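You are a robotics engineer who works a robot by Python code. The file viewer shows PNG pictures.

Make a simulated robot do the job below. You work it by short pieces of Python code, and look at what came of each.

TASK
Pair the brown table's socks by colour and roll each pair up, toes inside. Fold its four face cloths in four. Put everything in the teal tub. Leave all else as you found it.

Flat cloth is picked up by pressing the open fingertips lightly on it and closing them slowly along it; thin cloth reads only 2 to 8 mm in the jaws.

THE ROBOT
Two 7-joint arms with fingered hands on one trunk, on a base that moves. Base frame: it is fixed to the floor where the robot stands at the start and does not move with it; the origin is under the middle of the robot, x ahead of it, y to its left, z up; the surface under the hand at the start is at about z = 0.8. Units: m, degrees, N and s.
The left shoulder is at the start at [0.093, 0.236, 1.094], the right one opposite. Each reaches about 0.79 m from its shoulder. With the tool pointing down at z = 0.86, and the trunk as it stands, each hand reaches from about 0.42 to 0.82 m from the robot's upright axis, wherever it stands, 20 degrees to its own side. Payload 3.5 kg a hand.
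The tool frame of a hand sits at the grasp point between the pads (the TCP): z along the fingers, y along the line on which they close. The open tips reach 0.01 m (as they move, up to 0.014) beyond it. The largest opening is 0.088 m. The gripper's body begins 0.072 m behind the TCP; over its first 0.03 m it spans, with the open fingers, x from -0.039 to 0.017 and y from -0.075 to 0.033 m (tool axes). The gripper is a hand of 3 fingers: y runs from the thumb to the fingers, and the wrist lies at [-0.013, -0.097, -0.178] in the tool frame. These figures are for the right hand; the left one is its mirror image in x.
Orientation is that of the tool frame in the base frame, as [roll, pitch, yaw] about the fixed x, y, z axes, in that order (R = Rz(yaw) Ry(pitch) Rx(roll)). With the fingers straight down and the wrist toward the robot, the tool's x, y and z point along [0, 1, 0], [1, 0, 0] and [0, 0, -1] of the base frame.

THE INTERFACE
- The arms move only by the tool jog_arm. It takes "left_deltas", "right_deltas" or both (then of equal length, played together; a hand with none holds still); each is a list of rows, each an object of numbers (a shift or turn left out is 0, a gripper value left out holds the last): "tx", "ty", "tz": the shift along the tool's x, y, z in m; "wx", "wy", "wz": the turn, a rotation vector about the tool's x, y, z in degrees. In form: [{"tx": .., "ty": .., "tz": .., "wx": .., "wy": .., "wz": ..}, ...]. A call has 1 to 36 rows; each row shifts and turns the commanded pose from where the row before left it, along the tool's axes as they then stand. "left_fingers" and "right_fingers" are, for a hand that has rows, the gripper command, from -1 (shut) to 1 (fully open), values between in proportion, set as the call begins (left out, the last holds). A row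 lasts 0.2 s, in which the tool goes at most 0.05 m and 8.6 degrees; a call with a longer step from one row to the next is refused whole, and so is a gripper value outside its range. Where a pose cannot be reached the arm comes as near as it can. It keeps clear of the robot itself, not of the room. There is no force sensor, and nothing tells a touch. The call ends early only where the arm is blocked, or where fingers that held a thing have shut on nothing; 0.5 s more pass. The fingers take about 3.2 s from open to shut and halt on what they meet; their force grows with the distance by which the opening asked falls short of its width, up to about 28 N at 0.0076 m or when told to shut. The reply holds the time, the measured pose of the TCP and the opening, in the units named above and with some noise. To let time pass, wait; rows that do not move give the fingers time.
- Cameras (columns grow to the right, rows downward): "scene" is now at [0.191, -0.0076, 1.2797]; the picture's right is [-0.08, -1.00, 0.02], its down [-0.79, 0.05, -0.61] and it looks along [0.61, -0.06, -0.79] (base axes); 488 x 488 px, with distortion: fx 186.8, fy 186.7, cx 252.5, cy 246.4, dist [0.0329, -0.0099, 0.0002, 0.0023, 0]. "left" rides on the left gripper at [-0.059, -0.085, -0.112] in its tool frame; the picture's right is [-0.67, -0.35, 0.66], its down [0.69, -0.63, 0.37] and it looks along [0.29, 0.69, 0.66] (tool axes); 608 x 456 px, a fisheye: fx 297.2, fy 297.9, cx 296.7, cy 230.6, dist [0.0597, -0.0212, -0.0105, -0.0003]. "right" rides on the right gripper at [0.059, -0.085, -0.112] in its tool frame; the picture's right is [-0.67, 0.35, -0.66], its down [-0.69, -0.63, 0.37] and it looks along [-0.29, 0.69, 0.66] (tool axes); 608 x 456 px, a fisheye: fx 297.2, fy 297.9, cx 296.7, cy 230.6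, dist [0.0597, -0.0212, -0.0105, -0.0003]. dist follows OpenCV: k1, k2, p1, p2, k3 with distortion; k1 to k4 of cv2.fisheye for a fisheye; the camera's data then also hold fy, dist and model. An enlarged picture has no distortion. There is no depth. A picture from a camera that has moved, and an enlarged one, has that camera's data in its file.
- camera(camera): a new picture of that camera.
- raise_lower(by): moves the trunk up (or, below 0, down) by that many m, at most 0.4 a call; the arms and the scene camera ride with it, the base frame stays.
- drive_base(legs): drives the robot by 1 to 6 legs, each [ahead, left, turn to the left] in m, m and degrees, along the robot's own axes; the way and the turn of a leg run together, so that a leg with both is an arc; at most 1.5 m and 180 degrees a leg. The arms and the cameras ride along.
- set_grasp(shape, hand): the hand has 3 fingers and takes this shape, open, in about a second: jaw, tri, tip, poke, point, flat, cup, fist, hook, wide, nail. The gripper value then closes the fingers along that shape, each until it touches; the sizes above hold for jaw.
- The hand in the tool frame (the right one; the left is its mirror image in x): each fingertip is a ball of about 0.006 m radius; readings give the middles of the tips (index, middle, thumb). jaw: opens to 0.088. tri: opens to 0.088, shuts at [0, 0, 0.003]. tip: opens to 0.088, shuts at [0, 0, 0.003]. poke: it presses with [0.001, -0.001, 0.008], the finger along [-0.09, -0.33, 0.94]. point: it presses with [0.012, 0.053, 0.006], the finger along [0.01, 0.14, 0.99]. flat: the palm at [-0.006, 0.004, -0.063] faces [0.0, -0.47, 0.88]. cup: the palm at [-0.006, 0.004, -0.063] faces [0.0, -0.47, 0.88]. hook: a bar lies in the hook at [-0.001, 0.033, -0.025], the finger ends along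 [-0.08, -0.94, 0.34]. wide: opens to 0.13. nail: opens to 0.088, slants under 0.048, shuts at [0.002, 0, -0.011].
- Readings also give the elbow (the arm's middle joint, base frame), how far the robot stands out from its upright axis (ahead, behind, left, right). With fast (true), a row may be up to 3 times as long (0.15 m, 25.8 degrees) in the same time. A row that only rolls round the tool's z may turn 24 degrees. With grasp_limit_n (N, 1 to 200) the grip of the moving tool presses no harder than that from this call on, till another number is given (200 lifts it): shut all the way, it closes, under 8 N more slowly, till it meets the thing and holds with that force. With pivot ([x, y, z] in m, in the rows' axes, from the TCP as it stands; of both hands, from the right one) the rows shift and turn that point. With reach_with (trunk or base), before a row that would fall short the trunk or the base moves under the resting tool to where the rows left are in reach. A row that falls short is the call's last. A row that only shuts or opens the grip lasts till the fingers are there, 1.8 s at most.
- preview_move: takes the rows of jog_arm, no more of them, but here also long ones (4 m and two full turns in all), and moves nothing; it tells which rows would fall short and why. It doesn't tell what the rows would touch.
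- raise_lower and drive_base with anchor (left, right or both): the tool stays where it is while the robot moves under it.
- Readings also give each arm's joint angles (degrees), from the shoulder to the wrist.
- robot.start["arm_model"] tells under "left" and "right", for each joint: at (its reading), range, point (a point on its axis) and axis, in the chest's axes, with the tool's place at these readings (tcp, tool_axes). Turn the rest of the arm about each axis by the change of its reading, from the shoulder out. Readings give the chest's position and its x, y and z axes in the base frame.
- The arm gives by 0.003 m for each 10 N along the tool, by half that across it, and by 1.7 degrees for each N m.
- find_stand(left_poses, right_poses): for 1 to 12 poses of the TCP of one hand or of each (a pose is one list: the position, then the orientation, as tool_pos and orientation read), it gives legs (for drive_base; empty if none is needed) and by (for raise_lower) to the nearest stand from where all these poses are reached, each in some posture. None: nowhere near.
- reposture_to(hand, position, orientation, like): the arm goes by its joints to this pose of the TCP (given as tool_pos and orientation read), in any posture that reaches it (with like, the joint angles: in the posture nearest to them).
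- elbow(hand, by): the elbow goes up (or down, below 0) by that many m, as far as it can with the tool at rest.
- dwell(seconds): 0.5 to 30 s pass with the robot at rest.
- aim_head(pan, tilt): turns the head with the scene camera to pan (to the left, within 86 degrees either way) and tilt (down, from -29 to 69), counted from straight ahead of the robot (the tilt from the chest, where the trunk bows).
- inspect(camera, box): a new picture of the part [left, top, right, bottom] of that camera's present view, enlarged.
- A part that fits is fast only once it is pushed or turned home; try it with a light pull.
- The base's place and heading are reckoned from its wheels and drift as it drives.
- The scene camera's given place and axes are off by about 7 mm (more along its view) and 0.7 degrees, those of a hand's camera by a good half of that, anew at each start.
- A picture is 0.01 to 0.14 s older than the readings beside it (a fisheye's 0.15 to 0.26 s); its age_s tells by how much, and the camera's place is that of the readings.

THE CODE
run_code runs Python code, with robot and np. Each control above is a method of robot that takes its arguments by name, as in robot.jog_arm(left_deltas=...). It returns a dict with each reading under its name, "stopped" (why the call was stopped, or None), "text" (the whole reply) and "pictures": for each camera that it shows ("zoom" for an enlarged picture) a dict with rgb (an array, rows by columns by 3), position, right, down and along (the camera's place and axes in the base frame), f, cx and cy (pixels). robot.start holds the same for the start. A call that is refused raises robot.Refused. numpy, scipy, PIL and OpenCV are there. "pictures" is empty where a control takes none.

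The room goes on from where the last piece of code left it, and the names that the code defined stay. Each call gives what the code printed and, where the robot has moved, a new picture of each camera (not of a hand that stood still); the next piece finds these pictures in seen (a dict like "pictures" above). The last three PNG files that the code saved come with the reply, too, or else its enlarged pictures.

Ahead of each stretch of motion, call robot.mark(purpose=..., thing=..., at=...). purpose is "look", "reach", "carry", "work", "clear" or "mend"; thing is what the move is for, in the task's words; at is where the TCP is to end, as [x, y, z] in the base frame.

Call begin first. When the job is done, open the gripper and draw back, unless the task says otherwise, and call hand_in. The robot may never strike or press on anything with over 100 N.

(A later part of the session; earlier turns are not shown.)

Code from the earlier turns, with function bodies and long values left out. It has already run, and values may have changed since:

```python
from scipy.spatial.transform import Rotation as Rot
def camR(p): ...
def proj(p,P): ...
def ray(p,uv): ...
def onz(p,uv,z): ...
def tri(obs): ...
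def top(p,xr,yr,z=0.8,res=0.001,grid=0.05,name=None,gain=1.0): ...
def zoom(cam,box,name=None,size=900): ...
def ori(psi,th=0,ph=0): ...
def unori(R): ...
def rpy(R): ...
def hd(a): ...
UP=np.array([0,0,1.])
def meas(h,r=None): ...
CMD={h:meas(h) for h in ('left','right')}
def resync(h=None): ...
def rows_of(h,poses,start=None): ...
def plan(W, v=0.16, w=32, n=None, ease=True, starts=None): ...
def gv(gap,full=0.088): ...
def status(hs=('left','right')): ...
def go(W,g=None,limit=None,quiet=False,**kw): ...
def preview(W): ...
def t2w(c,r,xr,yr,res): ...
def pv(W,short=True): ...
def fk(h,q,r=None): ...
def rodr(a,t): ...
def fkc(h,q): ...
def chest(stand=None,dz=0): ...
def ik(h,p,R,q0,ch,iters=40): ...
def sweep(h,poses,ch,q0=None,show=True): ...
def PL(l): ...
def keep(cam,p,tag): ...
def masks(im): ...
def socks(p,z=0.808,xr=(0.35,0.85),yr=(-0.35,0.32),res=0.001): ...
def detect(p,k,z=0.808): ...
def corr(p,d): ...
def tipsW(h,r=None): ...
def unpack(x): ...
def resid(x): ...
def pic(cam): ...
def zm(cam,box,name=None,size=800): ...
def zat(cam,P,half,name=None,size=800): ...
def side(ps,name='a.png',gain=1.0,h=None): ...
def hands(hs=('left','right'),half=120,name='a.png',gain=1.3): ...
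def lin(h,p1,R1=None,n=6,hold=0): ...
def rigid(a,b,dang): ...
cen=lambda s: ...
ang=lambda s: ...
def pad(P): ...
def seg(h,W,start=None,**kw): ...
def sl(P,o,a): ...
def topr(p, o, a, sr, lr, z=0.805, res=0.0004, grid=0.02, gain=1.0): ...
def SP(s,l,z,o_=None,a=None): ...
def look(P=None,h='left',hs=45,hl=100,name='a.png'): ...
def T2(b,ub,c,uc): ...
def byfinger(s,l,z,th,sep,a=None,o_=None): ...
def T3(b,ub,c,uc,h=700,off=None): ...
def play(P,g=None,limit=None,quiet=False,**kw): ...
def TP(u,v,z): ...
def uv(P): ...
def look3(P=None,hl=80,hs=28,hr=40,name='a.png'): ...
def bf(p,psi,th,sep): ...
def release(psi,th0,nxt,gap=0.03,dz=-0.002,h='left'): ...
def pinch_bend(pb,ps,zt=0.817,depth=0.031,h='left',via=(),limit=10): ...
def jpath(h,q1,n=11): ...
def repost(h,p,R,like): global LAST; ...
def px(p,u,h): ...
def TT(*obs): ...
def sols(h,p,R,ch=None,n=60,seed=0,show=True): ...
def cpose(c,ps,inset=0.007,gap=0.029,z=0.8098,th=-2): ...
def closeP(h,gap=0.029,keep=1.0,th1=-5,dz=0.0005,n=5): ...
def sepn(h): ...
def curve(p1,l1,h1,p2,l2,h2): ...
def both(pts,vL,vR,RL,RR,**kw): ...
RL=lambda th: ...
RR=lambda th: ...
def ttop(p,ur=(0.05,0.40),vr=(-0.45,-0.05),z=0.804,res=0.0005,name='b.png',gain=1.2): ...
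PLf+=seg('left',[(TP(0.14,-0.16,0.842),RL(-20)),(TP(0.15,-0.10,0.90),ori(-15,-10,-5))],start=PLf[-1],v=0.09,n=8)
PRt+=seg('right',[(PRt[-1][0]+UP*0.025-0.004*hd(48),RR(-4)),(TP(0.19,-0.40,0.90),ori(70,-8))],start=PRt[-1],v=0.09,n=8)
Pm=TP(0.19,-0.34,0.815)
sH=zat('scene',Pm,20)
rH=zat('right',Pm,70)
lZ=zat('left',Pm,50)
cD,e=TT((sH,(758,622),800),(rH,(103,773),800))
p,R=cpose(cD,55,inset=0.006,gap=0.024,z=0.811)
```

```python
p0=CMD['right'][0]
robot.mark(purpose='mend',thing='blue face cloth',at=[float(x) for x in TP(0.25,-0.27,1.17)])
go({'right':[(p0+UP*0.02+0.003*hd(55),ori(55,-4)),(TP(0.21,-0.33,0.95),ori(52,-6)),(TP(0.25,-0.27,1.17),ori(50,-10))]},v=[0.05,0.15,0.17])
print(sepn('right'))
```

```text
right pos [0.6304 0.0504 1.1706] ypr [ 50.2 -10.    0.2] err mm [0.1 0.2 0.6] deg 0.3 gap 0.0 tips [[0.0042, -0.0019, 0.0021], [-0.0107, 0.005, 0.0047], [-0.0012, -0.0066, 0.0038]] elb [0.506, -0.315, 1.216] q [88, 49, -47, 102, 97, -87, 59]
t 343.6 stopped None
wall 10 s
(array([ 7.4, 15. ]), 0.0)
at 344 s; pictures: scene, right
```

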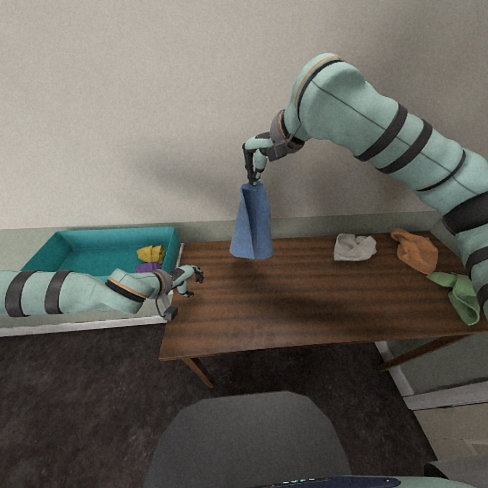

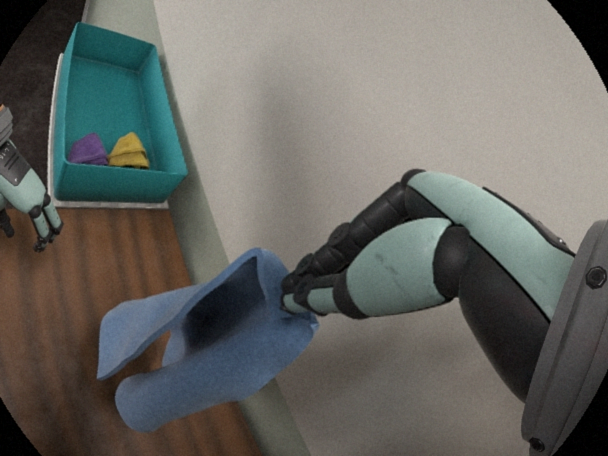

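```python
Pm=meas('right')[0]-UP*0.17
sH=zat('scene',Pm,60); rH=zat('right',Pm,140); lZ=pic('left')
side([sH,rH],'a.png',1.25,h=800); side([lZ],'b.png',1.3,h=684)
```

```text
at 345 s; pictures: a.png, b.png
```

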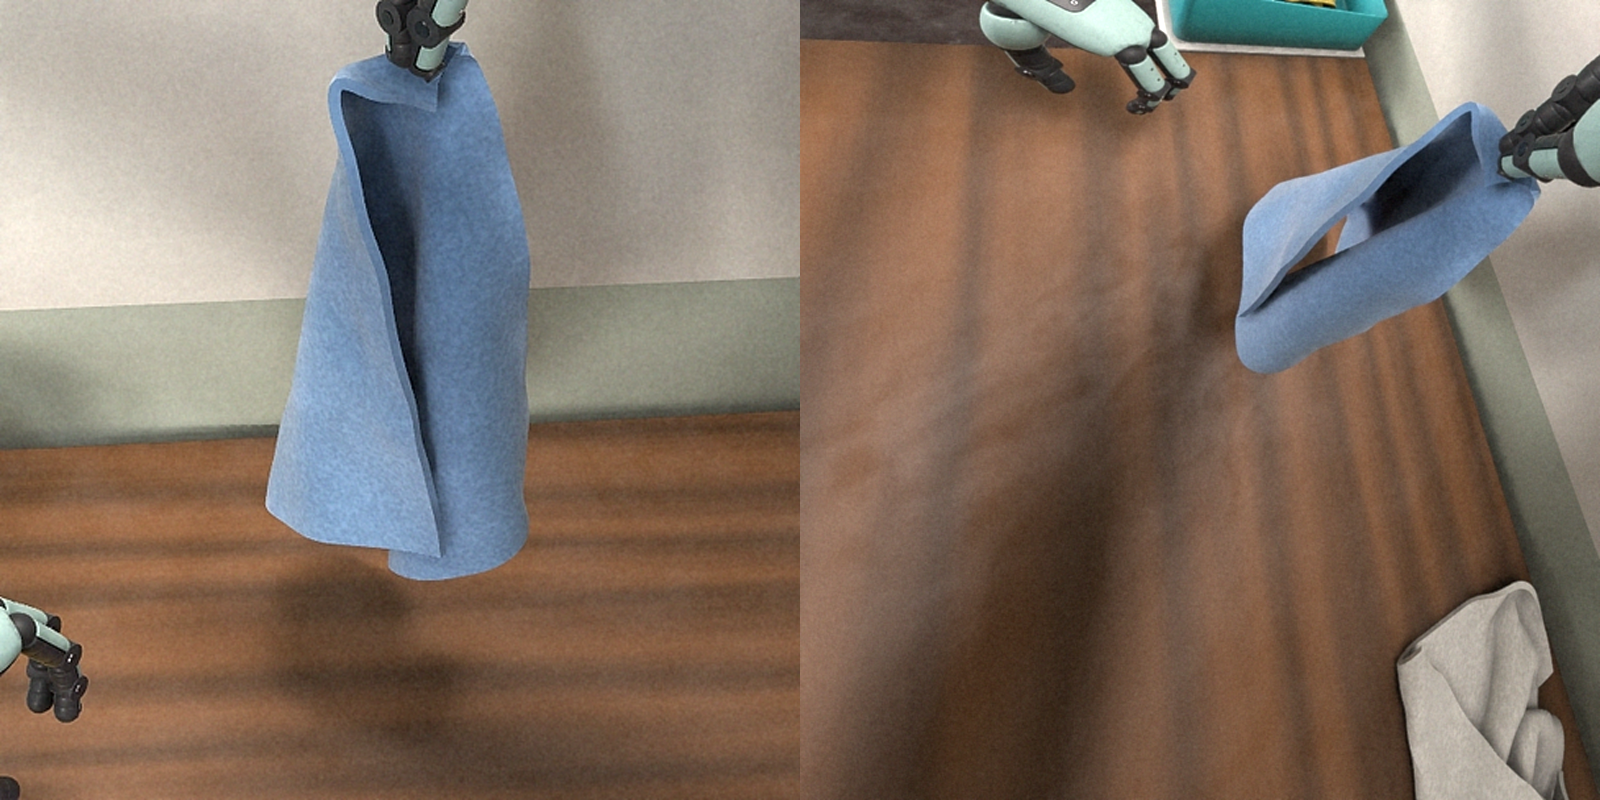

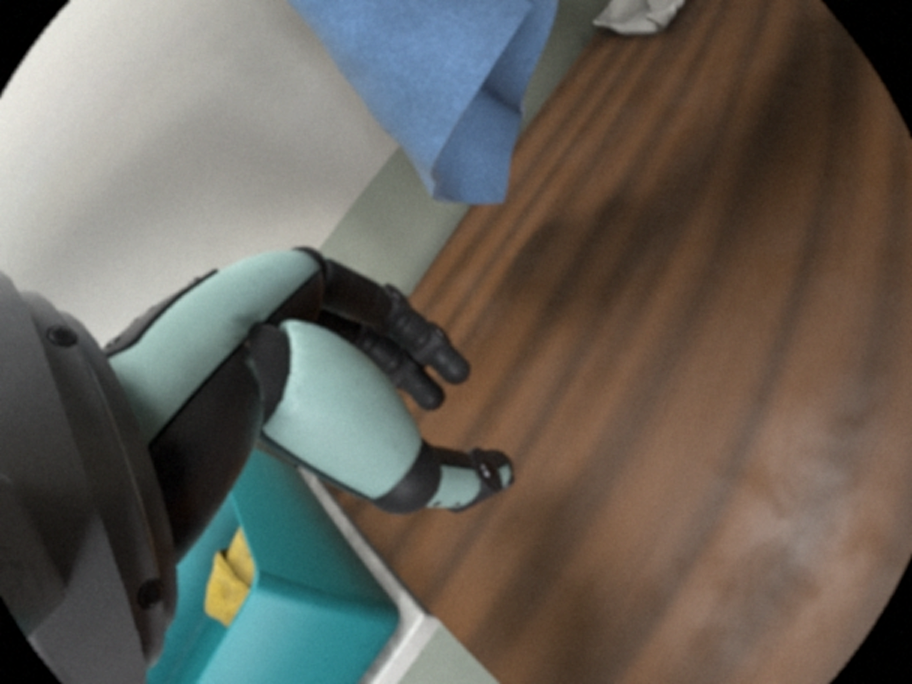

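```python
Pm=meas('right')[0]-UP*0.2
sH=zat('scene',Pm,35); rH=zat('right',Pm,90); lZ=zm('left',[200,0,420,170])
side([sH,rH],'a.png',1.25,h=800); side([lZ],'b.png',1.3,h=800)
for ps in (50,20,0,-20,-40,-60):
    _=sweep('right',[(TP(0.28,-0.25,1.17),ori(ps,-10))],chest())
```

```text
r [0.655 0.076 1.17 ] [ 50. -10.  -0.] err 0.000 [91, 44, -49, 91, 95, -85, 54] elb [ 0.51 -0.28  1.22] wr [ 0.58 -0.03  1.33]
r [0.655 0.076 1.17 ] [ 20. -10.   0.] err 0.000 [104, 43, -66, 94, 91, -98, 97] elb [ 0.5  -0.26  1.27] wr [0.54 0.02 1.33]
r [0.655 0.076 1.17 ] [  0. -10.   0.] err 0.000 [116, 38, -82, 89, 100, -105, 122] elb [ 0.49 -0.22  1.32] wr [0.53 0.06 1.33]
r [0.655 0.076 1.17 ] [-20. -10.   0.] err 0.000 [128, 29, -99, 78, 117, -108, 138] elb [ 0.45 -0.17  1.36] wr [0.53 0.11 1.33]
r [0.655 0.076 1.17 ] [-40. -10.   0.] err 0.000 [133, 18, -111, 62, 136, -117, 150] elb [ 0.43 -0.11  1.36] wr [0.55 0.15 1.33]
r [0.655 0.076 1.17 ] [-60. -10.   0.] err 0.000 [130, 5, -117, 36, 158, -139, 165] elb [ 0.42 -0.06  1.32] wr [0.58 0.18 1.33]
at 349 s; pictures: a.png, b.png
```

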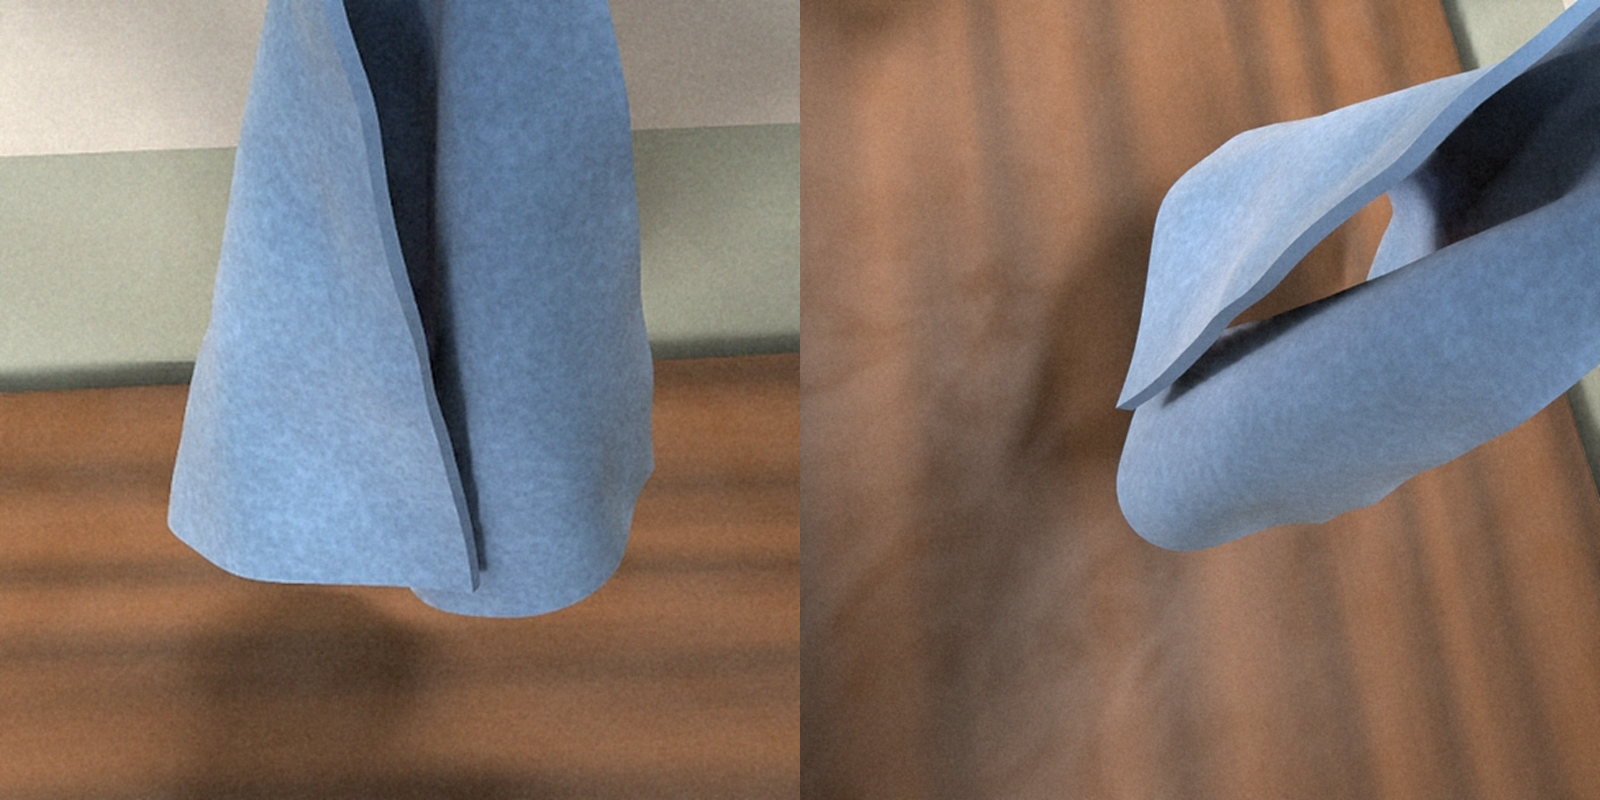

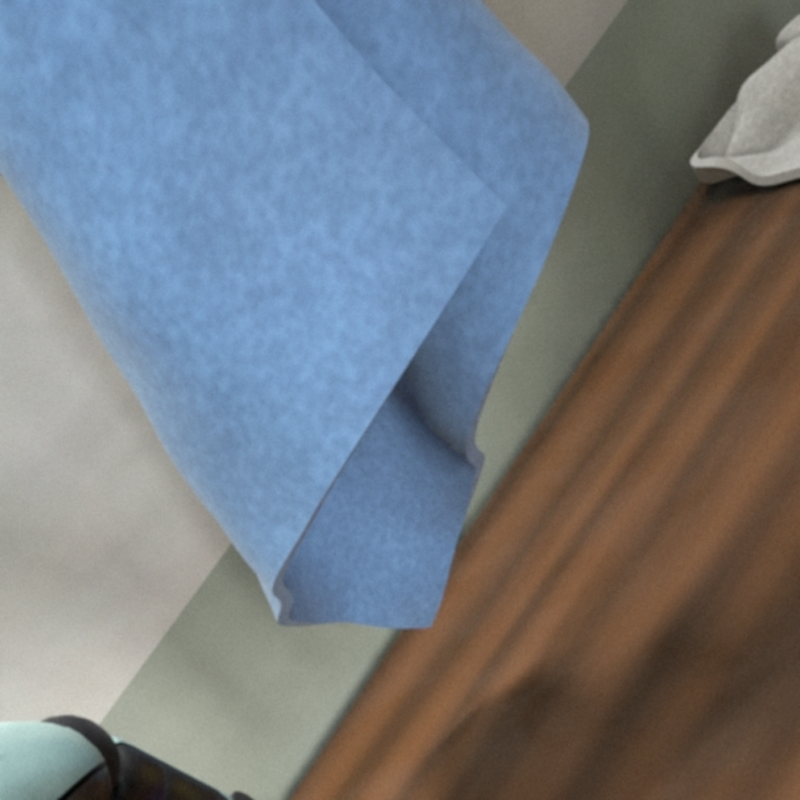

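```python
C3,e=TT((sH,(473,590),800),(rH,(317,407),800),(lZ,(505,207),800));print('C',C3,e,uv(C3))
np.set_printoptions(suppress=True)
print('up edge');print(curve(rH,[(370,365),(430,305),(510,230),(600,160)],800,sH,[(473,590),(455,490),(425,370),(400,280),(375,150),(345,30)],800).round(4))
print('low edge');print(curve(lZ,[(470,265),(420,345),(360,445),(280,585)],800,sH,[(473,590),(400,585),(300,582),(240,576),(170,525)],800).round(4))
F3,e=TT((sH,(510,615),800),(rH,(320,500),800),(lZ,(588,128),800));print('fold',F3,e)
G3,e=TT((sH,(412,590),800),(lZ,(482,460),800));print('g',G3,e)
```

```text
C [0.58124035 0.02807232 0.95497375] 0.0038841487424872935 [[ 0.197 -0.28 ]]
up edge
[[0.578  0.0321 1.0065 0.    ]
 [0.5812 0.0397 1.0388 0.0001]
 [0.586  0.0479 1.0733 0.    ]
 [0.5938 0.0549 1.1005 0.0001]]
low edge
[[0.5809 0.0473 0.9539 0.    ]
 [0.5809 0.0679 0.9512 0.    ]
 [0.5877 0.0905 0.9454 0.0001]
 [0.6183 0.1173 0.9272 0.0041]]
fold [0.57894726 0.00928823 0.95314043] 0.005666796079641731
g [0.62295824 0.04685152 0.90393306] 0.001842301795605675
at 349 s; pictures: none, as the robot has not moved
```

```python
pr=TP(0.28,-0.21,1.18); dl=-55
Rz=lambda a:Rot.from_euler('z',a,degrees=True).as_matrix()
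Cn=pr+Rz(dl)@(C3-meas('right')[0]); print(pr,Cn)
for ps in (75,90,105):
    print(ps); RA=ori(ps,0,-85); _=sols('left',Cn+UP*0.04,RA,n=14)
RA=ori(95,0,-85)
P=plan({'right':[(pr,ori(50+dl,-10))],'left':[(Cn+UP*0.06-0.05*RA[:,2],RA)]},v=0.15,w=38)
_=sweep('left',P['left'][::2],chest()); print(pv(P)[:400])
```

```text
[0.64606334 0.11536858 1.18      ] [0.59957676 0.14283118 0.96437375]
75
[11, -10, -26, 113, -43, -57, 143] [0.15 0.16 0.88]
[63, 35, -80, 115, 21, -127, -131] [0.33 0.37 1.05]
[72, 36, -89, 115, 31, -133, -119] [0.35 0.37 1.09]
90
[15, -15, -29, 104, -57, -73, 162] [0.17 0.13 0.89]
[50, 20, -64, 106, 11, -138, -140] [0.3  0.31 0.97]
[114, 11, -129, 105, 94, -135, -66] [0.41 0.19 1.25]
105
[43, 4, -52, 93, -4, -141, -146] [0.29 0.23 0.94]
[117, 3, -130, 93, 113, -134, -66] [0.4  0.15 1.25]
l [0.496 0.192 0.904] [-12. -12.  -7.] err 0.000 [63, 69, -79, 130, 35, -54, 94] elb [0.23 0.49 1.14] wr [0.38 0.25 1.06]
l [0.503 0.185 0.919] [ -0. -19. -15.] err 0.000 [45, 65, -61, 133, 27, -61, 102] elb [0.2  0.48 1.08] wr [0.36 0.24 1.05]
l [0.509 0.179 0.934] [ 13. -24. -25.] err 0.000 [28, 53, -44, 134, 20, -68, 102] elb [0.16 0.45 1.  ] wr [0.34 0.23 1.04]
l [0.516 0.172 0.949] [ 28. -26. -37.] err 0.000 [15, 35, -32, 134, 10, -70, 98] elb [0.13 0.38 0.92] wr [0.33 0.21 1.03]
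l [0.522 0.166 0.964] [ 43. -26. -48.] err 0.000 [7, 17, -28, 133, -4, -67, 96] elb [0.1  0.29 0.88] wr [0.33 0.18 1.02]
l [0.529 0.159 0.98 ] [ 57. -23. -59.] err 0.000 [4, 6, -30, 131, -22, -63, 105] elb [0.1  0.23 0.87] wr [0.33 0.15 1.01]
l [0.535 0.153 0.995] [ 70. -18. -69.] err 0.000 [4, -1, -33, 127, -38, -66, 122] elb [0.1  0.2  0.87] wr [0.34 0.11 1.01]
l [0.542 0.147 1.01 ] [ 82. -11. -77.] err 0.000 [6, -8, -36, 121, -50, -72, 140] elb [0.12 0.16 0.88] wr [0.35 0.07 1.02]
l [0.548 0.14  1.025] [ 93.  -2. -84.] err 0.000 [10, -14, -37, 114, -58, -82, 158] elb [0.14 0.13 0.89] wr [0.37 0.04 1.03]
every row is in reach
at 352 s; pictures: scene
```

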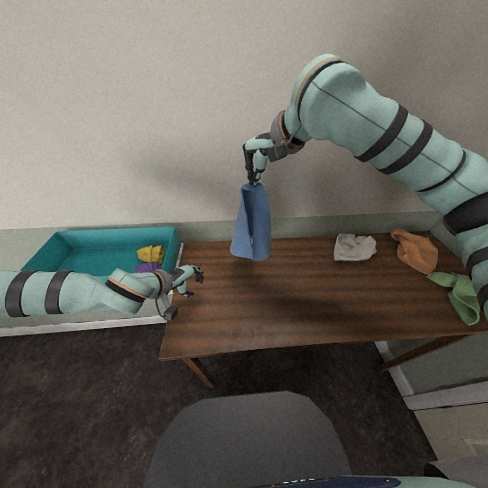

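```python
Pm=meas('right')[0]-UP*0.2
sH=zat('scene',Pm+[0,-0.02,0.03],40); rH=zat('right',Pm+[0.04,-0.02,0.06],90); lZ=zm('left',[180,0,400,170])
side([sH,rH],'a.png',1.4,h=900); side([lZ],'b.png',1.3,h=700)
for ps in (50,80,110,130,150):
    _=sweep('right',[(TP(0.2,-0.27,1.17),ori(ps,-5))],chest())
```

```text
r [0.582 0.039 1.17 ] [50. -5.  0.] err 0.000 [94, 53, -53, 109, 104, -90, 67] elb [ 0.5  -0.33  1.25] wr [ 0.52 -0.06  1.34]
r [0.582 0.039 1.17 ] [80. -5.  0.] err 0.000 [85, 48, -40, 98, 120, -92, 28] elb [ 0.51 -0.31  1.2 ] wr [ 0.57 -0.07  1.34]
r [0.582 0.039 1.17 ] [110.  -5.   0.] err 0.000 [83, 37, -31, 81, 141, -113, 3] elb [ 0.51 -0.27  1.18] wr [ 0.63 -0.06  1.34]
r [0.582 0.039 1.17 ] [130.  -5.   0.] err 0.000 [88, 33, -35, 68, 158, -128, -9] elb [ 0.51 -0.24  1.19] wr [ 0.66 -0.04  1.34]
r [0.582 0.039 1.17 ] [150.  -5.   0.] err 0.084 [98, 31, -48, 54, 164, -144, -20] elb [ 0.51 -0.21  1.24] wr [ 0.69 -0.01  1.35]
at 352 s; pictures: a.png, b.png
```

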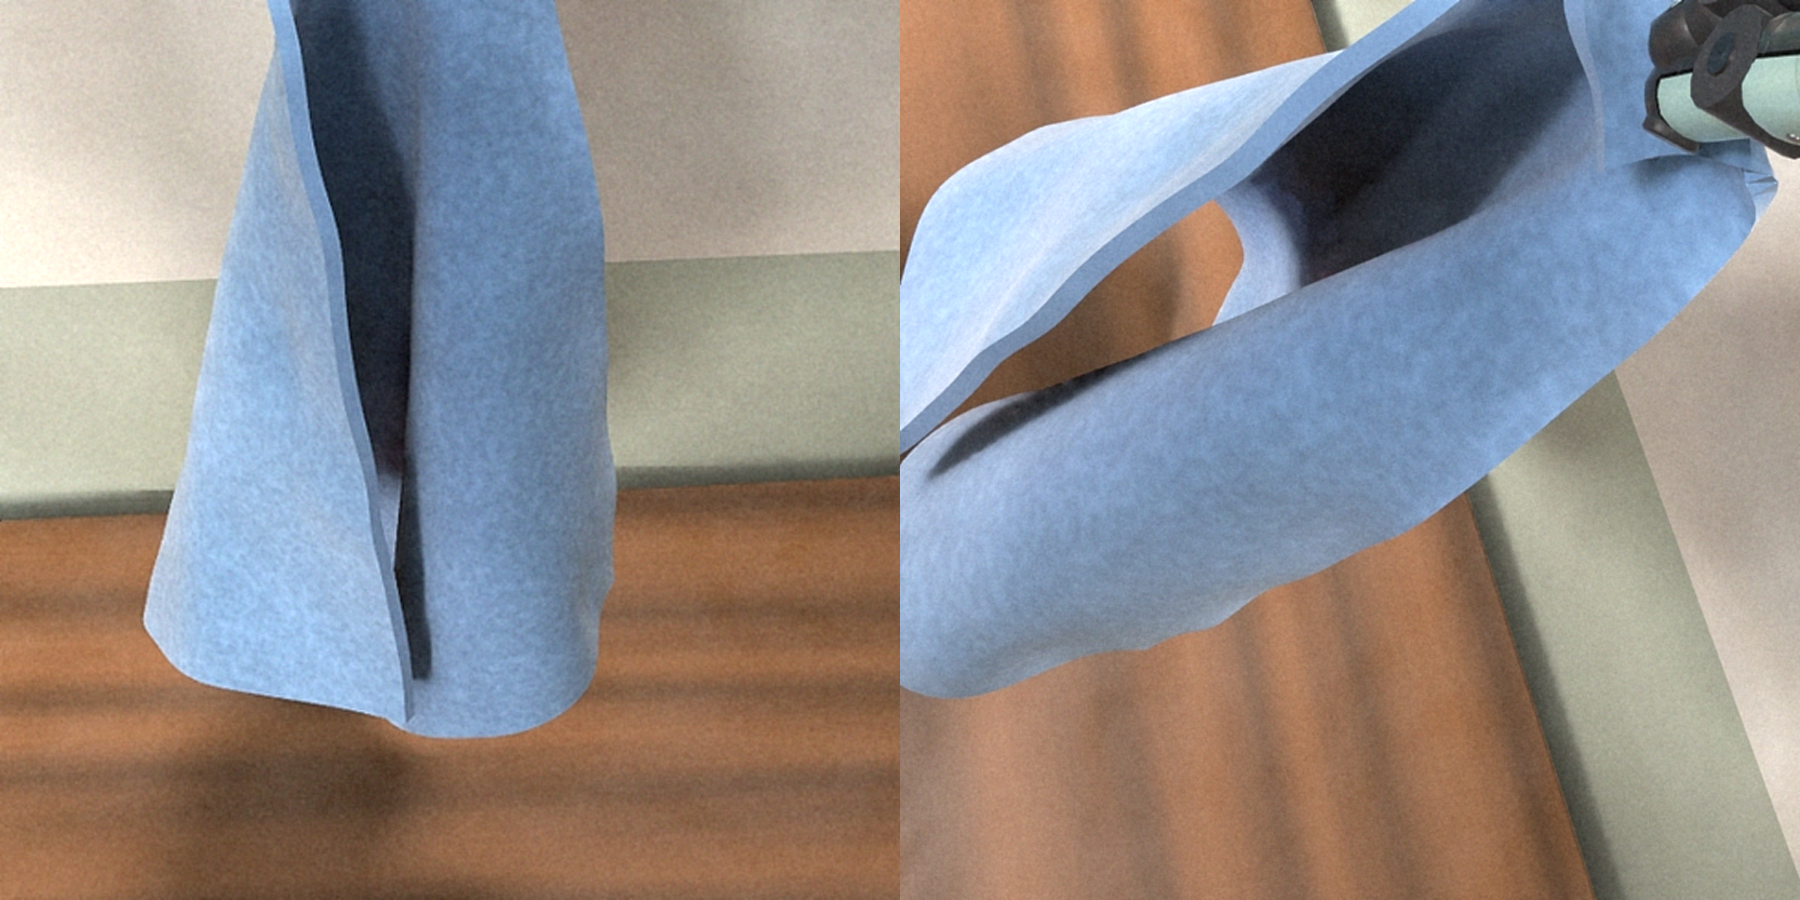

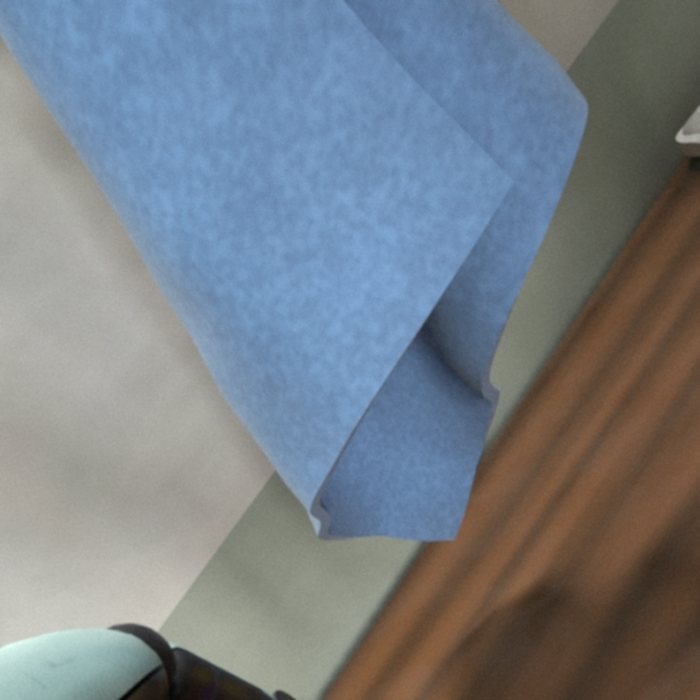

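```python
pr=TP(0.28,-0.22,1.17); dl=-72
Cn=pr+Rz(dl)@(C3-meas('right')[0]); print(pr,Cn)
for ps,ph in ((60,-45),(75,-45),(75,-60),(90,-45)):
    print(ps,ph); RA=ori(ps,0,ph); _=sols('left',Cn+UP*0.02,RA,n=12)
RA=ori(72,0,-50)
P=plan({'right':[(pr,ori(50+dl,-10))],'left':[(Cn+UP*0.05-0.05*hd(-18),RA)]},v=0.15,w=38)
_=sweep('left',P['left'][::3],chest());_=sweep('right',P['right'][::3],chest()); print(pv(P)[:400])
```

```text
[0.64831285 0.10562488 1.17      ] [0.6118868  0.14547885 0.95437375]
60 -45
[30, -2, -20, 113, 11, -105, 119] [0.24 0.21 0.91]
[110, 40, -116, 115, 58, -85, -149] [0.37 0.33 1.28]
75 -45
[32, -9, -22, 108, -2, -112, 132] [0.24 0.17 0.92]
[97, 37, -99, 110, 74, -112, -141] [0.38 0.34 1.21]
75 -60
[23, -7, -25, 111, -15, -91, 134] [0.21 0.18 0.9 ]
[88, 37, -97, 113, 59, -121, -128] [0.38 0.35 1.17]
90 -45
[35, -17, -21, 100, -14, -119, 145] [0.25 0.13 0.93]
[52, 12, -45, 101, 55, -162, -154] [0.33 0.27 0.98]
[104, 28, -105, 102, 93, -119, -125] [0.4  0.28 1.24]
l [0.497 0.192 0.904] [-12. -11.  -7.] err 0.000 [64, 69, -79, 130, 37, -55, 94] elb [0.24 0.48 1.15] wr [0.38 0.25 1.06]
l [0.513 0.185 0.928] [  9. -15. -18.] err 0.000 [46, 61, -57, 132, 37, -74, 109] elb [0.22 0.47 1.07] wr [0.37 0.23 1.06]
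l [0.529 0.177 0.952] [ 30. -14. -30.] err 0.000 [28, 36, -33, 132, 34, -96, 110] elb [0.19 0.39 0.95] wr [0.37 0.2  1.07]
l [0.546 0.17  0.976] [ 50.  -9. -40.] err 0.000 [21, 7, -23, 130, 16, -105, 107] elb [0.19 0.25 0.89] wr [0.38 0.16 1.09]
l [0.562 0.162 1.   ] [ 69.  -2. -49.] err 0.000 [24, -6, -23, 125, 2, -112, 123] elb [0.21 0.19 0.9 ] wr [0.39 0.12 1.11]
r [0.631 0.052 1.17 ] [ 47. -10.   0.] err 0.000 [90, 50, -51, 101, 96, -86, 62] elb [ 0.5  -0.31  1.22] wr [ 0.55 -0.05  1.33]
r [0.635 0.065 1.17 ] [ 31. -10.   0.] err 0.000 [100, 48, -62, 101, 92, -92, 87] elb [ 0.5  -0.29  1.26] wr [ 0.53 -0.01  1.33]
r [0.639 0.078 1.17 ] [ 14. -10.   0.] err 0.000 [111, 43, -75, 96, 95, -99, 109] elb [ 0.49 -0.25  1.3 ] wr [0.52 0.04 1.33]
r [0.643 0.091 1.17 ] [ -3. -10.   0.] err 0.000 [121, 35, -88, 87, 104, -104, 126] elb [ 0.47 -0.2   1.34] wr [0.52 0.08 1.33]
r [0.648 0.103 1.17 ] [-19. -10.   0.] err 0.000 [129, 25, -99, 73, 118, -108, 137] elb [ 0.45 -0.14  1.36] wr [0.52 0.13 1.33]
every row is in reach
at 352 s; pictures: scene
```

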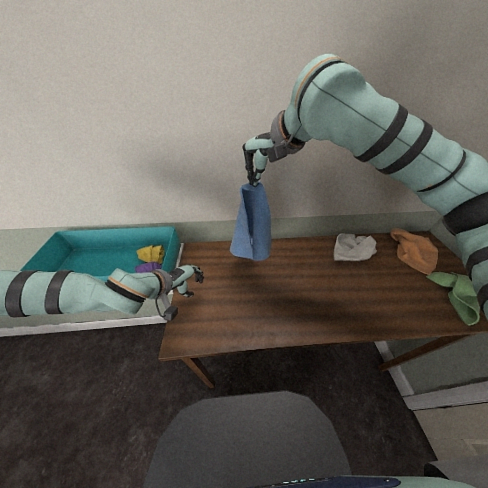

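```python
pr=TP(0.28,-0.25,1.17); dl=-42
Cn=pr+Rz(dl)@(C3-meas('right')[0]); print(pr,Cn)
for ps,ph in ((-50,50),(-50,70),(-65,70)):
    print(ps,ph); RA=ori(ps,0,ph); _=sols('left',Cn+UP*0.02,RA,n=12)
RA=ori(-58,0,65)
P=plan({'right':[(pr,ori(50+dl,-10))],'left':[(Cn+UP*0.06-0.05*hd(32),RA)]},v=0.15,w=38)
o1=sweep('left',P['left'][::2],chest());o2=sweep('right',P['right'][::3],chest()); print(pv(P)[:400])
print('fold')
_=sweep('left',[(TP(0.14,-0.25,1.05),ori(-77,0,0)),(TP(0.14,-0.35,0.9),ori(-77,0,0)),(TP(0.14,-0.17,0.82),ori(-77,-20,0))],chest(),o1[-1][0])
_=sweep('right',[(TP(0.34,-0.25,1.05),ori(90,0,0)),(TP(0.34,-0.35,0.9),ori(90,0,0)),(TP(0.34,-0.17,0.82),ori(90,0,0))],chest(),o2[-1][0])
```

```text
[0.65506138 0.07639378 1.17      ] [0.60358851 0.09269531 0.95437375]
-50 50
[33, -4, -26, 112, 140, 96, 107] [0.25 0.19 0.92]
[38, 5, -32, 112, 24, -98, -3] [0.27 0.24 0.93]
[47, 17, -42, 112, 32, -99, 13] [0.3  0.3  0.97]
[56, 25, -52, 113, 37, -97, 26] [0.33 0.33 1.01]
[72, 35, -70, 113, 42, -92, 44] [0.36 0.36 1.1 ]
-50 70
[28, 2, -37, 112, 130, 78, 118] [0.23 0.22 0.9 ]
[30, 3, -39, 112, -5, -79, -16] [0.23 0.23 0.91]
[44, 18, -52, 112, 6, -90, 9] [0.28 0.3  0.95]
[68, 30, -76, 113, 22, -101, 43] [0.35 0.34 1.06]
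-65 70
[26, 6, -32, 116, 12, -66, -38] [0.21 0.25 0.9 ]
[32, 15, -38, 116, 154, 68, 118] [0.23 0.29 0.92]
[39, 24, -47, 117, 11, -70, -9] [0.26 0.33 0.95]
[47, 31, -55, 117, 12, -72, 4] [0.28 0.36 0.99]
[69, 40, -80, 118, 13, -77, 34] [0.34 0.39 1.09]
l [0.498 0.188 0.905] [-17. -11.  -2.] err 0.000 [67, 68, -82, 130, 38, -56, 89] elb [0.25 0.48 1.15] wr [0.38 0.24 1.06]
l [0.51  0.164 0.926] [-25. -13.  11.] err 0.000 [67, 61, -77, 131, 41, -71, 83] elb [0.27 0.46 1.13] wr [0.38 0.2  1.08]
l [0.522 0.141 0.947] [-34. -13.  25.] err 0.000 [69, 54, -75, 132, 41, -84, 76] elb [0.3  0.44 1.12] wr [0.38 0.16 1.09]
l [0.534 0.118 0.968] [-42. -11.  38.] err 0.000 [71, 47, -76, 131, 41, -94, 69] elb [0.33 0.41 1.11] wr [0.38 0.13 1.1 ]
l [0.546 0.095 0.988] [-50.  -7.  50.] err 0.000 [74, 41, -77, 129, 39, -100, 61] elb [0.35 0.38 1.12] wr [0.38 0.1  1.1 ]
l [0.558 0.072 1.009] [-57.  -2.  62.] err 0.000 [77, 36, -79, 126, 36, -103, 51] elb [0.36 0.36 1.12] wr [0.38 0.07 1.1 ]
r [0.631 0.051 1.17 ] [ 48. -10.   0.] err 0.000 [90, 50, -50, 101, 96, -86, 61] elb [ 0.5  -0.31  1.22] wr [ 0.56 -0.05  1.33]
r [0.638 0.059 1.17 ] [ 37. -10.   0.] err 0.000 [96, 49, -58, 101, 92, -89, 77] elb [ 0.5  -0.3   1.25] wr [ 0.54 -0.03  1.33]
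r [0.645 0.066 1.17 ] [ 25. -10.   0.] err 0.000 [103, 47, -66, 98, 92, -93, 92] elb [ 0.5  -0.28  1.27] wr [0.54 0.   1.33]
r [0.652 0.073 1.17 ] [ 14. -10.   0.] err 0.000 [110, 43, -75, 94, 94, -97, 106] elb [ 0.5  -0.25  1.3 ] wr [0.53 0.03 1.33]
every row is in reach
fold
l [0.519 0.045 1.05 ] [-77.   0.   0.] err 0.000 [83, 43, -59, 103, 119, -77, 7] elb [0.36 0.38 1.17] wr [0.51 0.14 1.23]
l [ 0.541 -0.053  0.9  ] [-77.   0.   0.] err 0.000 [72, 20, -65, 86, 96, -67, 2] elb [0.38 0.29 1.07] wr [0.53 0.04 1.08]
l [0.501 0.123 0.82 ] [-77. -20.   0.] err 0.000 [35, 39, -42, 93, 113, -63, -45] elb [0.22 0.4  0.97] wr [0.48 0.27 0.95]
r [0.714 0.09  1.05 ] [90.  0.  0.] err 0.000 [86, 21, -36, 42, 112, -96, -16] elb [ 0.51 -0.18  1.16] wr [ 0.73 -0.01  1.23]
r [ 0.736 -0.008  0.9  ] [90.  0.  0.] err 0.000 [67, 23, -25, 43, 102, -92, -35] elb [ 0.49 -0.23  1.07] wr [ 0.75 -0.1   1.08]
r [0.696 0.168 0.82 ] [90.  0.  0.] err 0.031 [74, -1, -31, 19, 87, -67, -44] elb [ 0.45 -0.1   1.07] wr [0.68 0.06 1.  ]
at 352 s; pictures: scene
```

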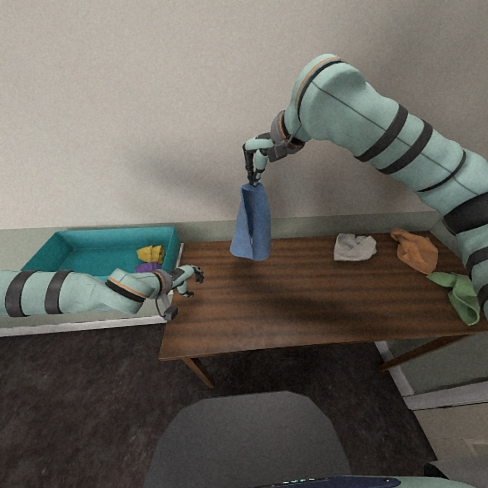

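```python
RA=ori(-62,0,65)
robot.mark(purpose='reach',thing='blue face cloth',at=[float(x) for x in Cn+UP*0.02])
go({'right':[(pr,ori(50+dl,-10))],'left':[(Cn+UP*0.065-0.055*hd(25),RA)]},v=0.15,w=36,g={'left':gv(0.038)})
print(sepn('right'))
```

```text
right pos [0.655  0.0764 1.1697] ypr [  8.1 -10.3   0. ] err mm [-0.1  0.  -0.3] deg 0.3 gap 0.0 tips [[0.0042, -0.0019, 0.0021], [-0.0102, 0.0062, 0.0053], [-0.0017, -0.0053, 0.0037]] elb [0.504, -0.236, 1.274] q [105, 39, -66, 93, 94, -112, 114]
left pos [0.5545 0.0689 1.0189] ypr [-61.9   0.2  64.9] err mm [ 0.8 -0.6 -0.5] deg 0.2 gap 0.0375 tips [[-0.005, 0.0253, 0.0032], [0.0099, 0.0248, 0.0027], [-0.0005, -0.0245, 0.0015]] elb [0.381, 0.339, 1.233] q [100, 38, -100, 130, 38, -96, 67]
t 355.1 stopped None
wall 10 s
(array([ 7. , 14.4]), 0.0)
at 355 s; pictures: scene, right, left
```

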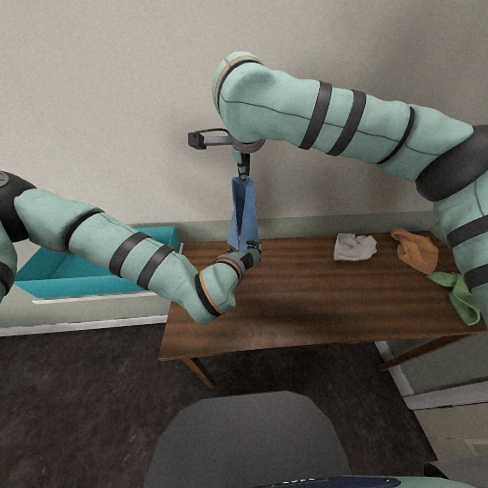

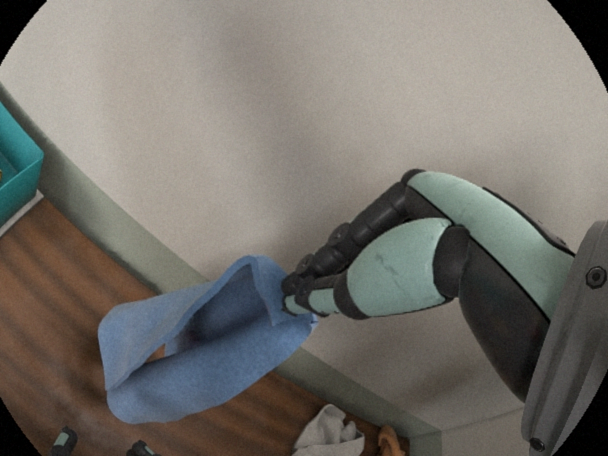

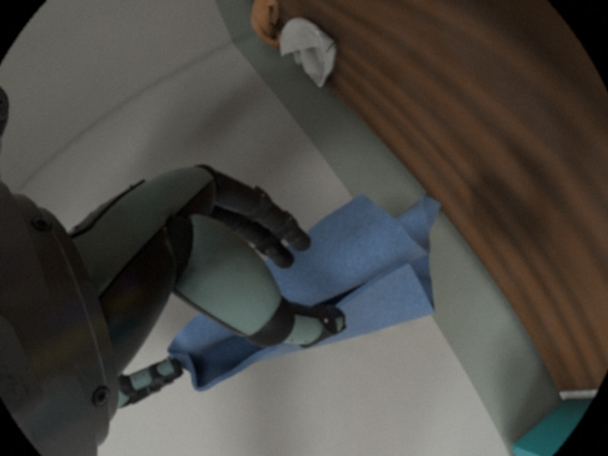

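```python
Pm=Cn+UP*0.04
sH=zat('scene',Pm,35); rH=zat('right',Pm,90); lZ=zat('left',Pm,130)
side([sH,rH],'a.png',1.3,h=800); side([lZ],'b.png',1.3,h=800)
```

```text
at 356 s; pictures: a.png, b.png
```

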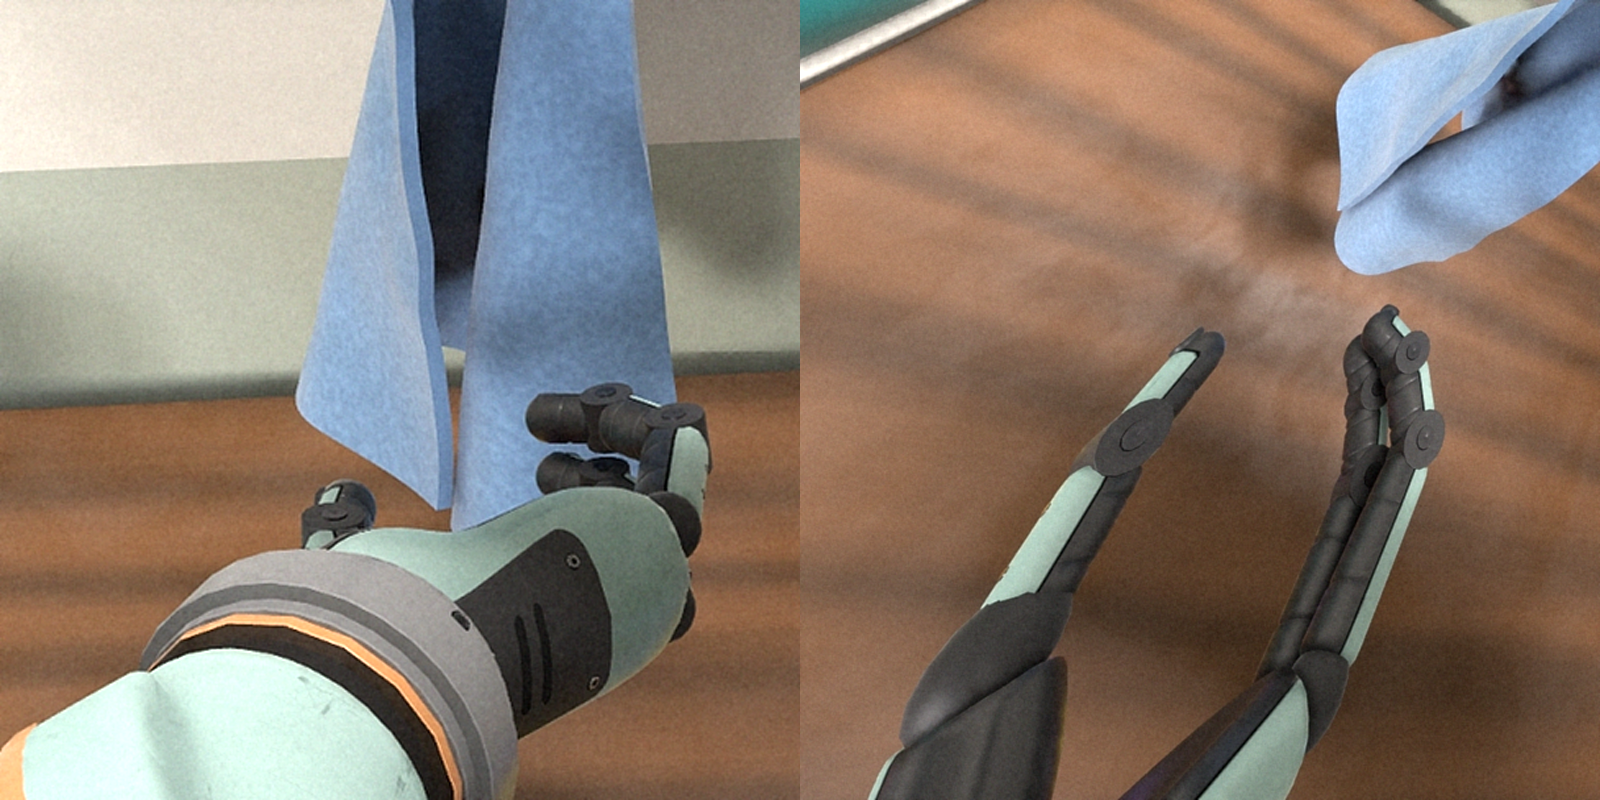

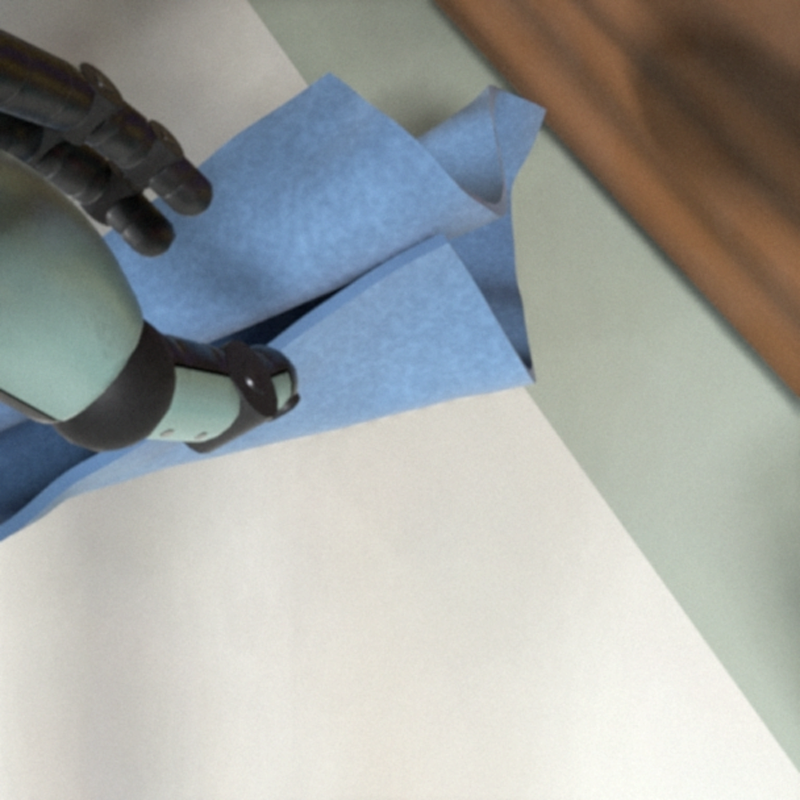

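```python
sH=zat('scene',Pm,35); rH=zat('right',Pm+[0.01,0,0.02],70); lZ=zat('left',Pm,130)
side([sH,rH],'a.png',1.3,h=800); side([lZ],'b.png',1.3,h=800)
```

```text
at 356 s; pictures: a.png, b.png
```

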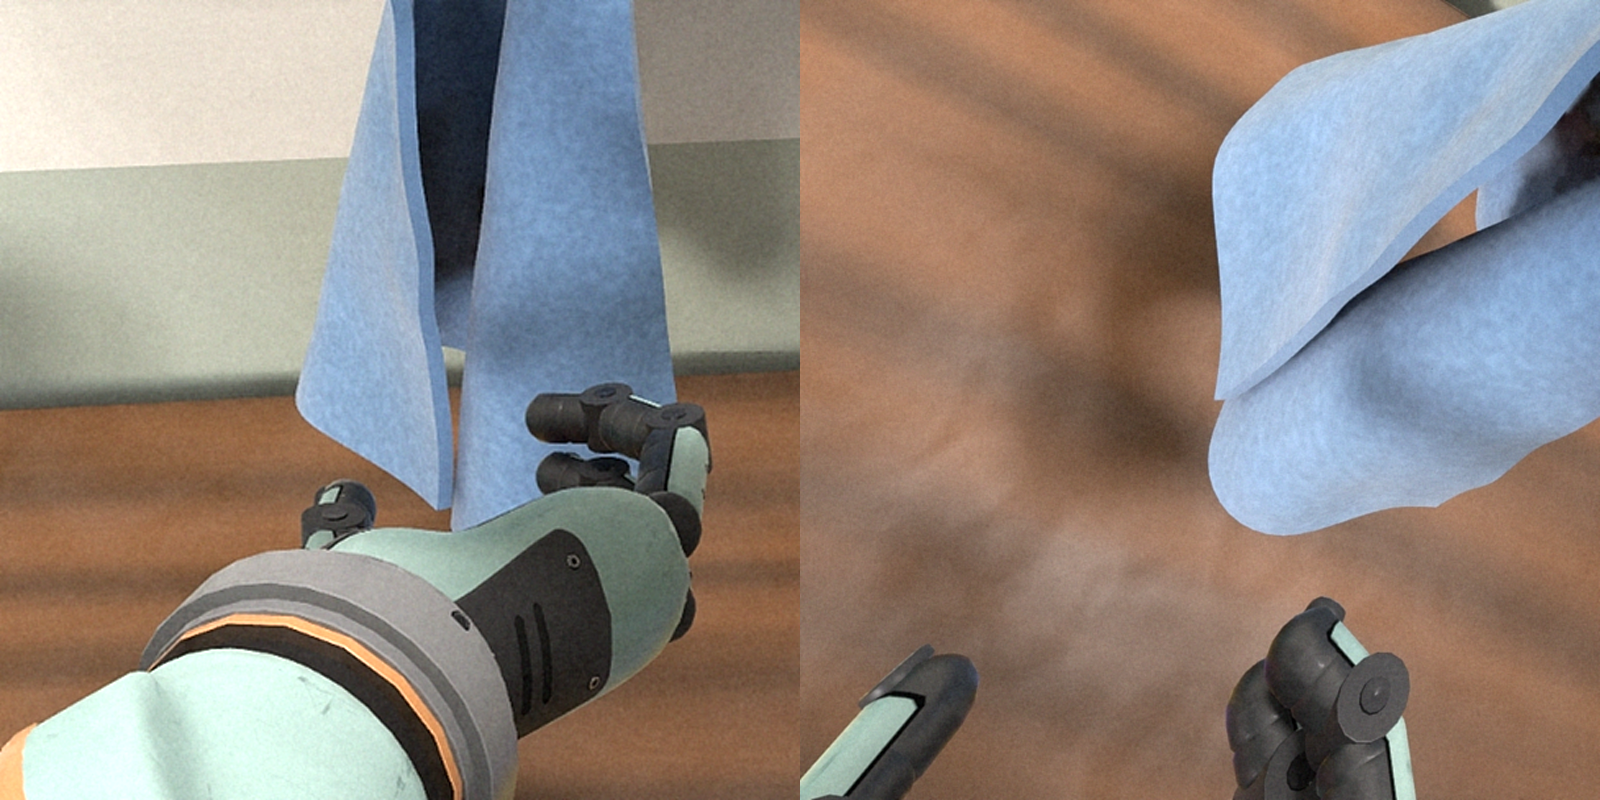

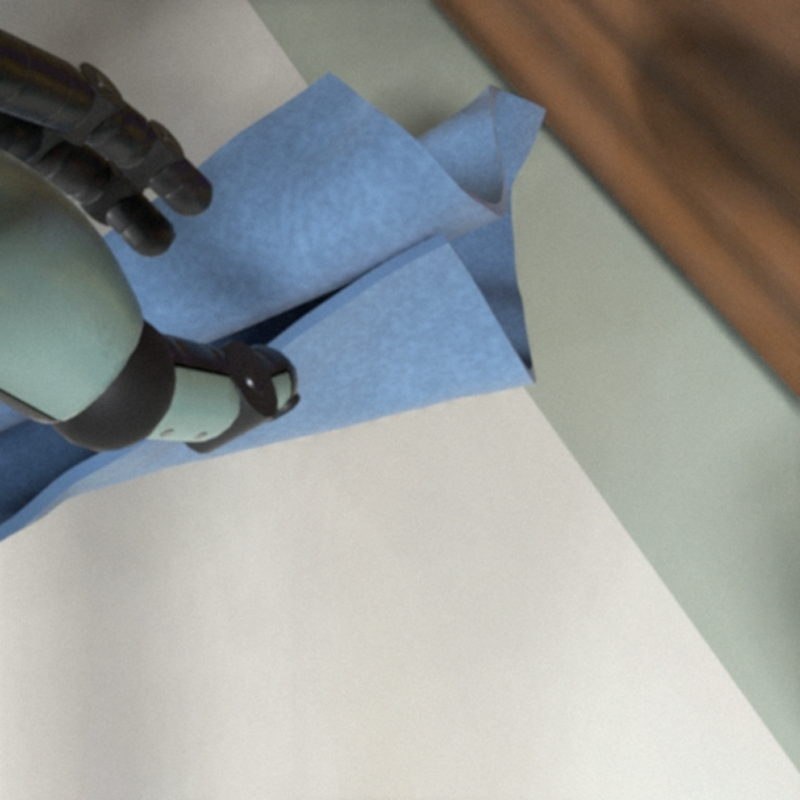

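```python
C3,e=TT((sH,(445,508),800),(rH,(424,398),800),(lZ,(445,238),800));print('C',C3,e)
print('up edge');print(curve(rH,[(480,355),(545,295),(620,225),(690,165),(770,80)],800,sH,[(445,508),(443,420),(430,340),(424,260),(412,170),(405,80),(402,0)],800).round(4))
print(curve(lZ,[(385,270),(330,302),(280,340),(100,462)],800,sH,[(445,508),(443,420),(430,340),(424,260),(412,170),(405,80),(402,0)],800).round(4))
print('low edge');print(curve(lZ,[(465,275),(490,315),(532,382)],800,sH,[(445,508),(400,480),(350,450),(298,408)],800).round(4))
print(tipsW('left').round(4))
```

```text
C [0.60279901 0.08407926 0.95479046] 0.0012915670233029479
up edge
[[0.6104 0.0844 0.9748 0.    ]
 [0.6176 0.0881 1.0095 0.0001]
 [0.6257 0.0914 1.0429 0.    ]
 [0.6318 0.0936 1.0706 0.    ]
 [0.6486 0.0963 1.0839 0.001 ]]
[[0.6102 0.0843 0.972  0.0001]
 [0.6103 0.0849 0.9906 0.0001]
 [0.616  0.0877 1.0084 0.    ]
 [0.6378 0.0948 1.0773 0.    ]]
low edge
[[0.6141 0.0962 0.9517 0.    ]
 [0.6242 0.1101 0.9487 0.    ]
 [0.6473 0.1356 0.9418 0.0006]]
[[0.5671 0.047  1.0129]
 [0.572  0.0501 1.0266]
 [0.544  0.0911 1.0179]]
at 356 s; pictures: none, as the robot has not moved
```

```python
RA=ori(-60,0,66); fo=np.array([0.0025,0.025,0.003])
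Fs=[(0.606,0.073,1.04),(0.631,0.0825,1.04),(0.642,0.096,1.03),(0.636,0.096,1.0),(0.629,0.0945,0.973)]
robot.mark(purpose='reach',thing='blue face cloth',at=[float(x) for x in np.array(Fs[-1])-RA@fo])
go({'left':[(np.array(F)-RA@fo,RA) for F in Fs]},v=0.06)
Pm=np.array(Fs[-1])
rH=zat('right',Pm,70); lZ=zat('left',Pm,100); side([rH,lZ],'a.png',1.3,h=800)
```

```text
left pos [0.6134 0.1139 0.9716] ypr [-60.    0.   66.1] err mm [ 0.2 -0.4 -0.3] deg 0.1 gap 0.0375 tips [[-0.005, 0.0253, 0.0032], [0.0099, 0.0248, 0.0027], [-0.0005, -0.0245, 0.0015]] elb [0.373, 0.359, 1.206] q [95, 41, -105, 117, 22, -81, 64]
t 358.9 stopped None
wall 9 s
at 359 s; pictures: scene, left, a.png
```

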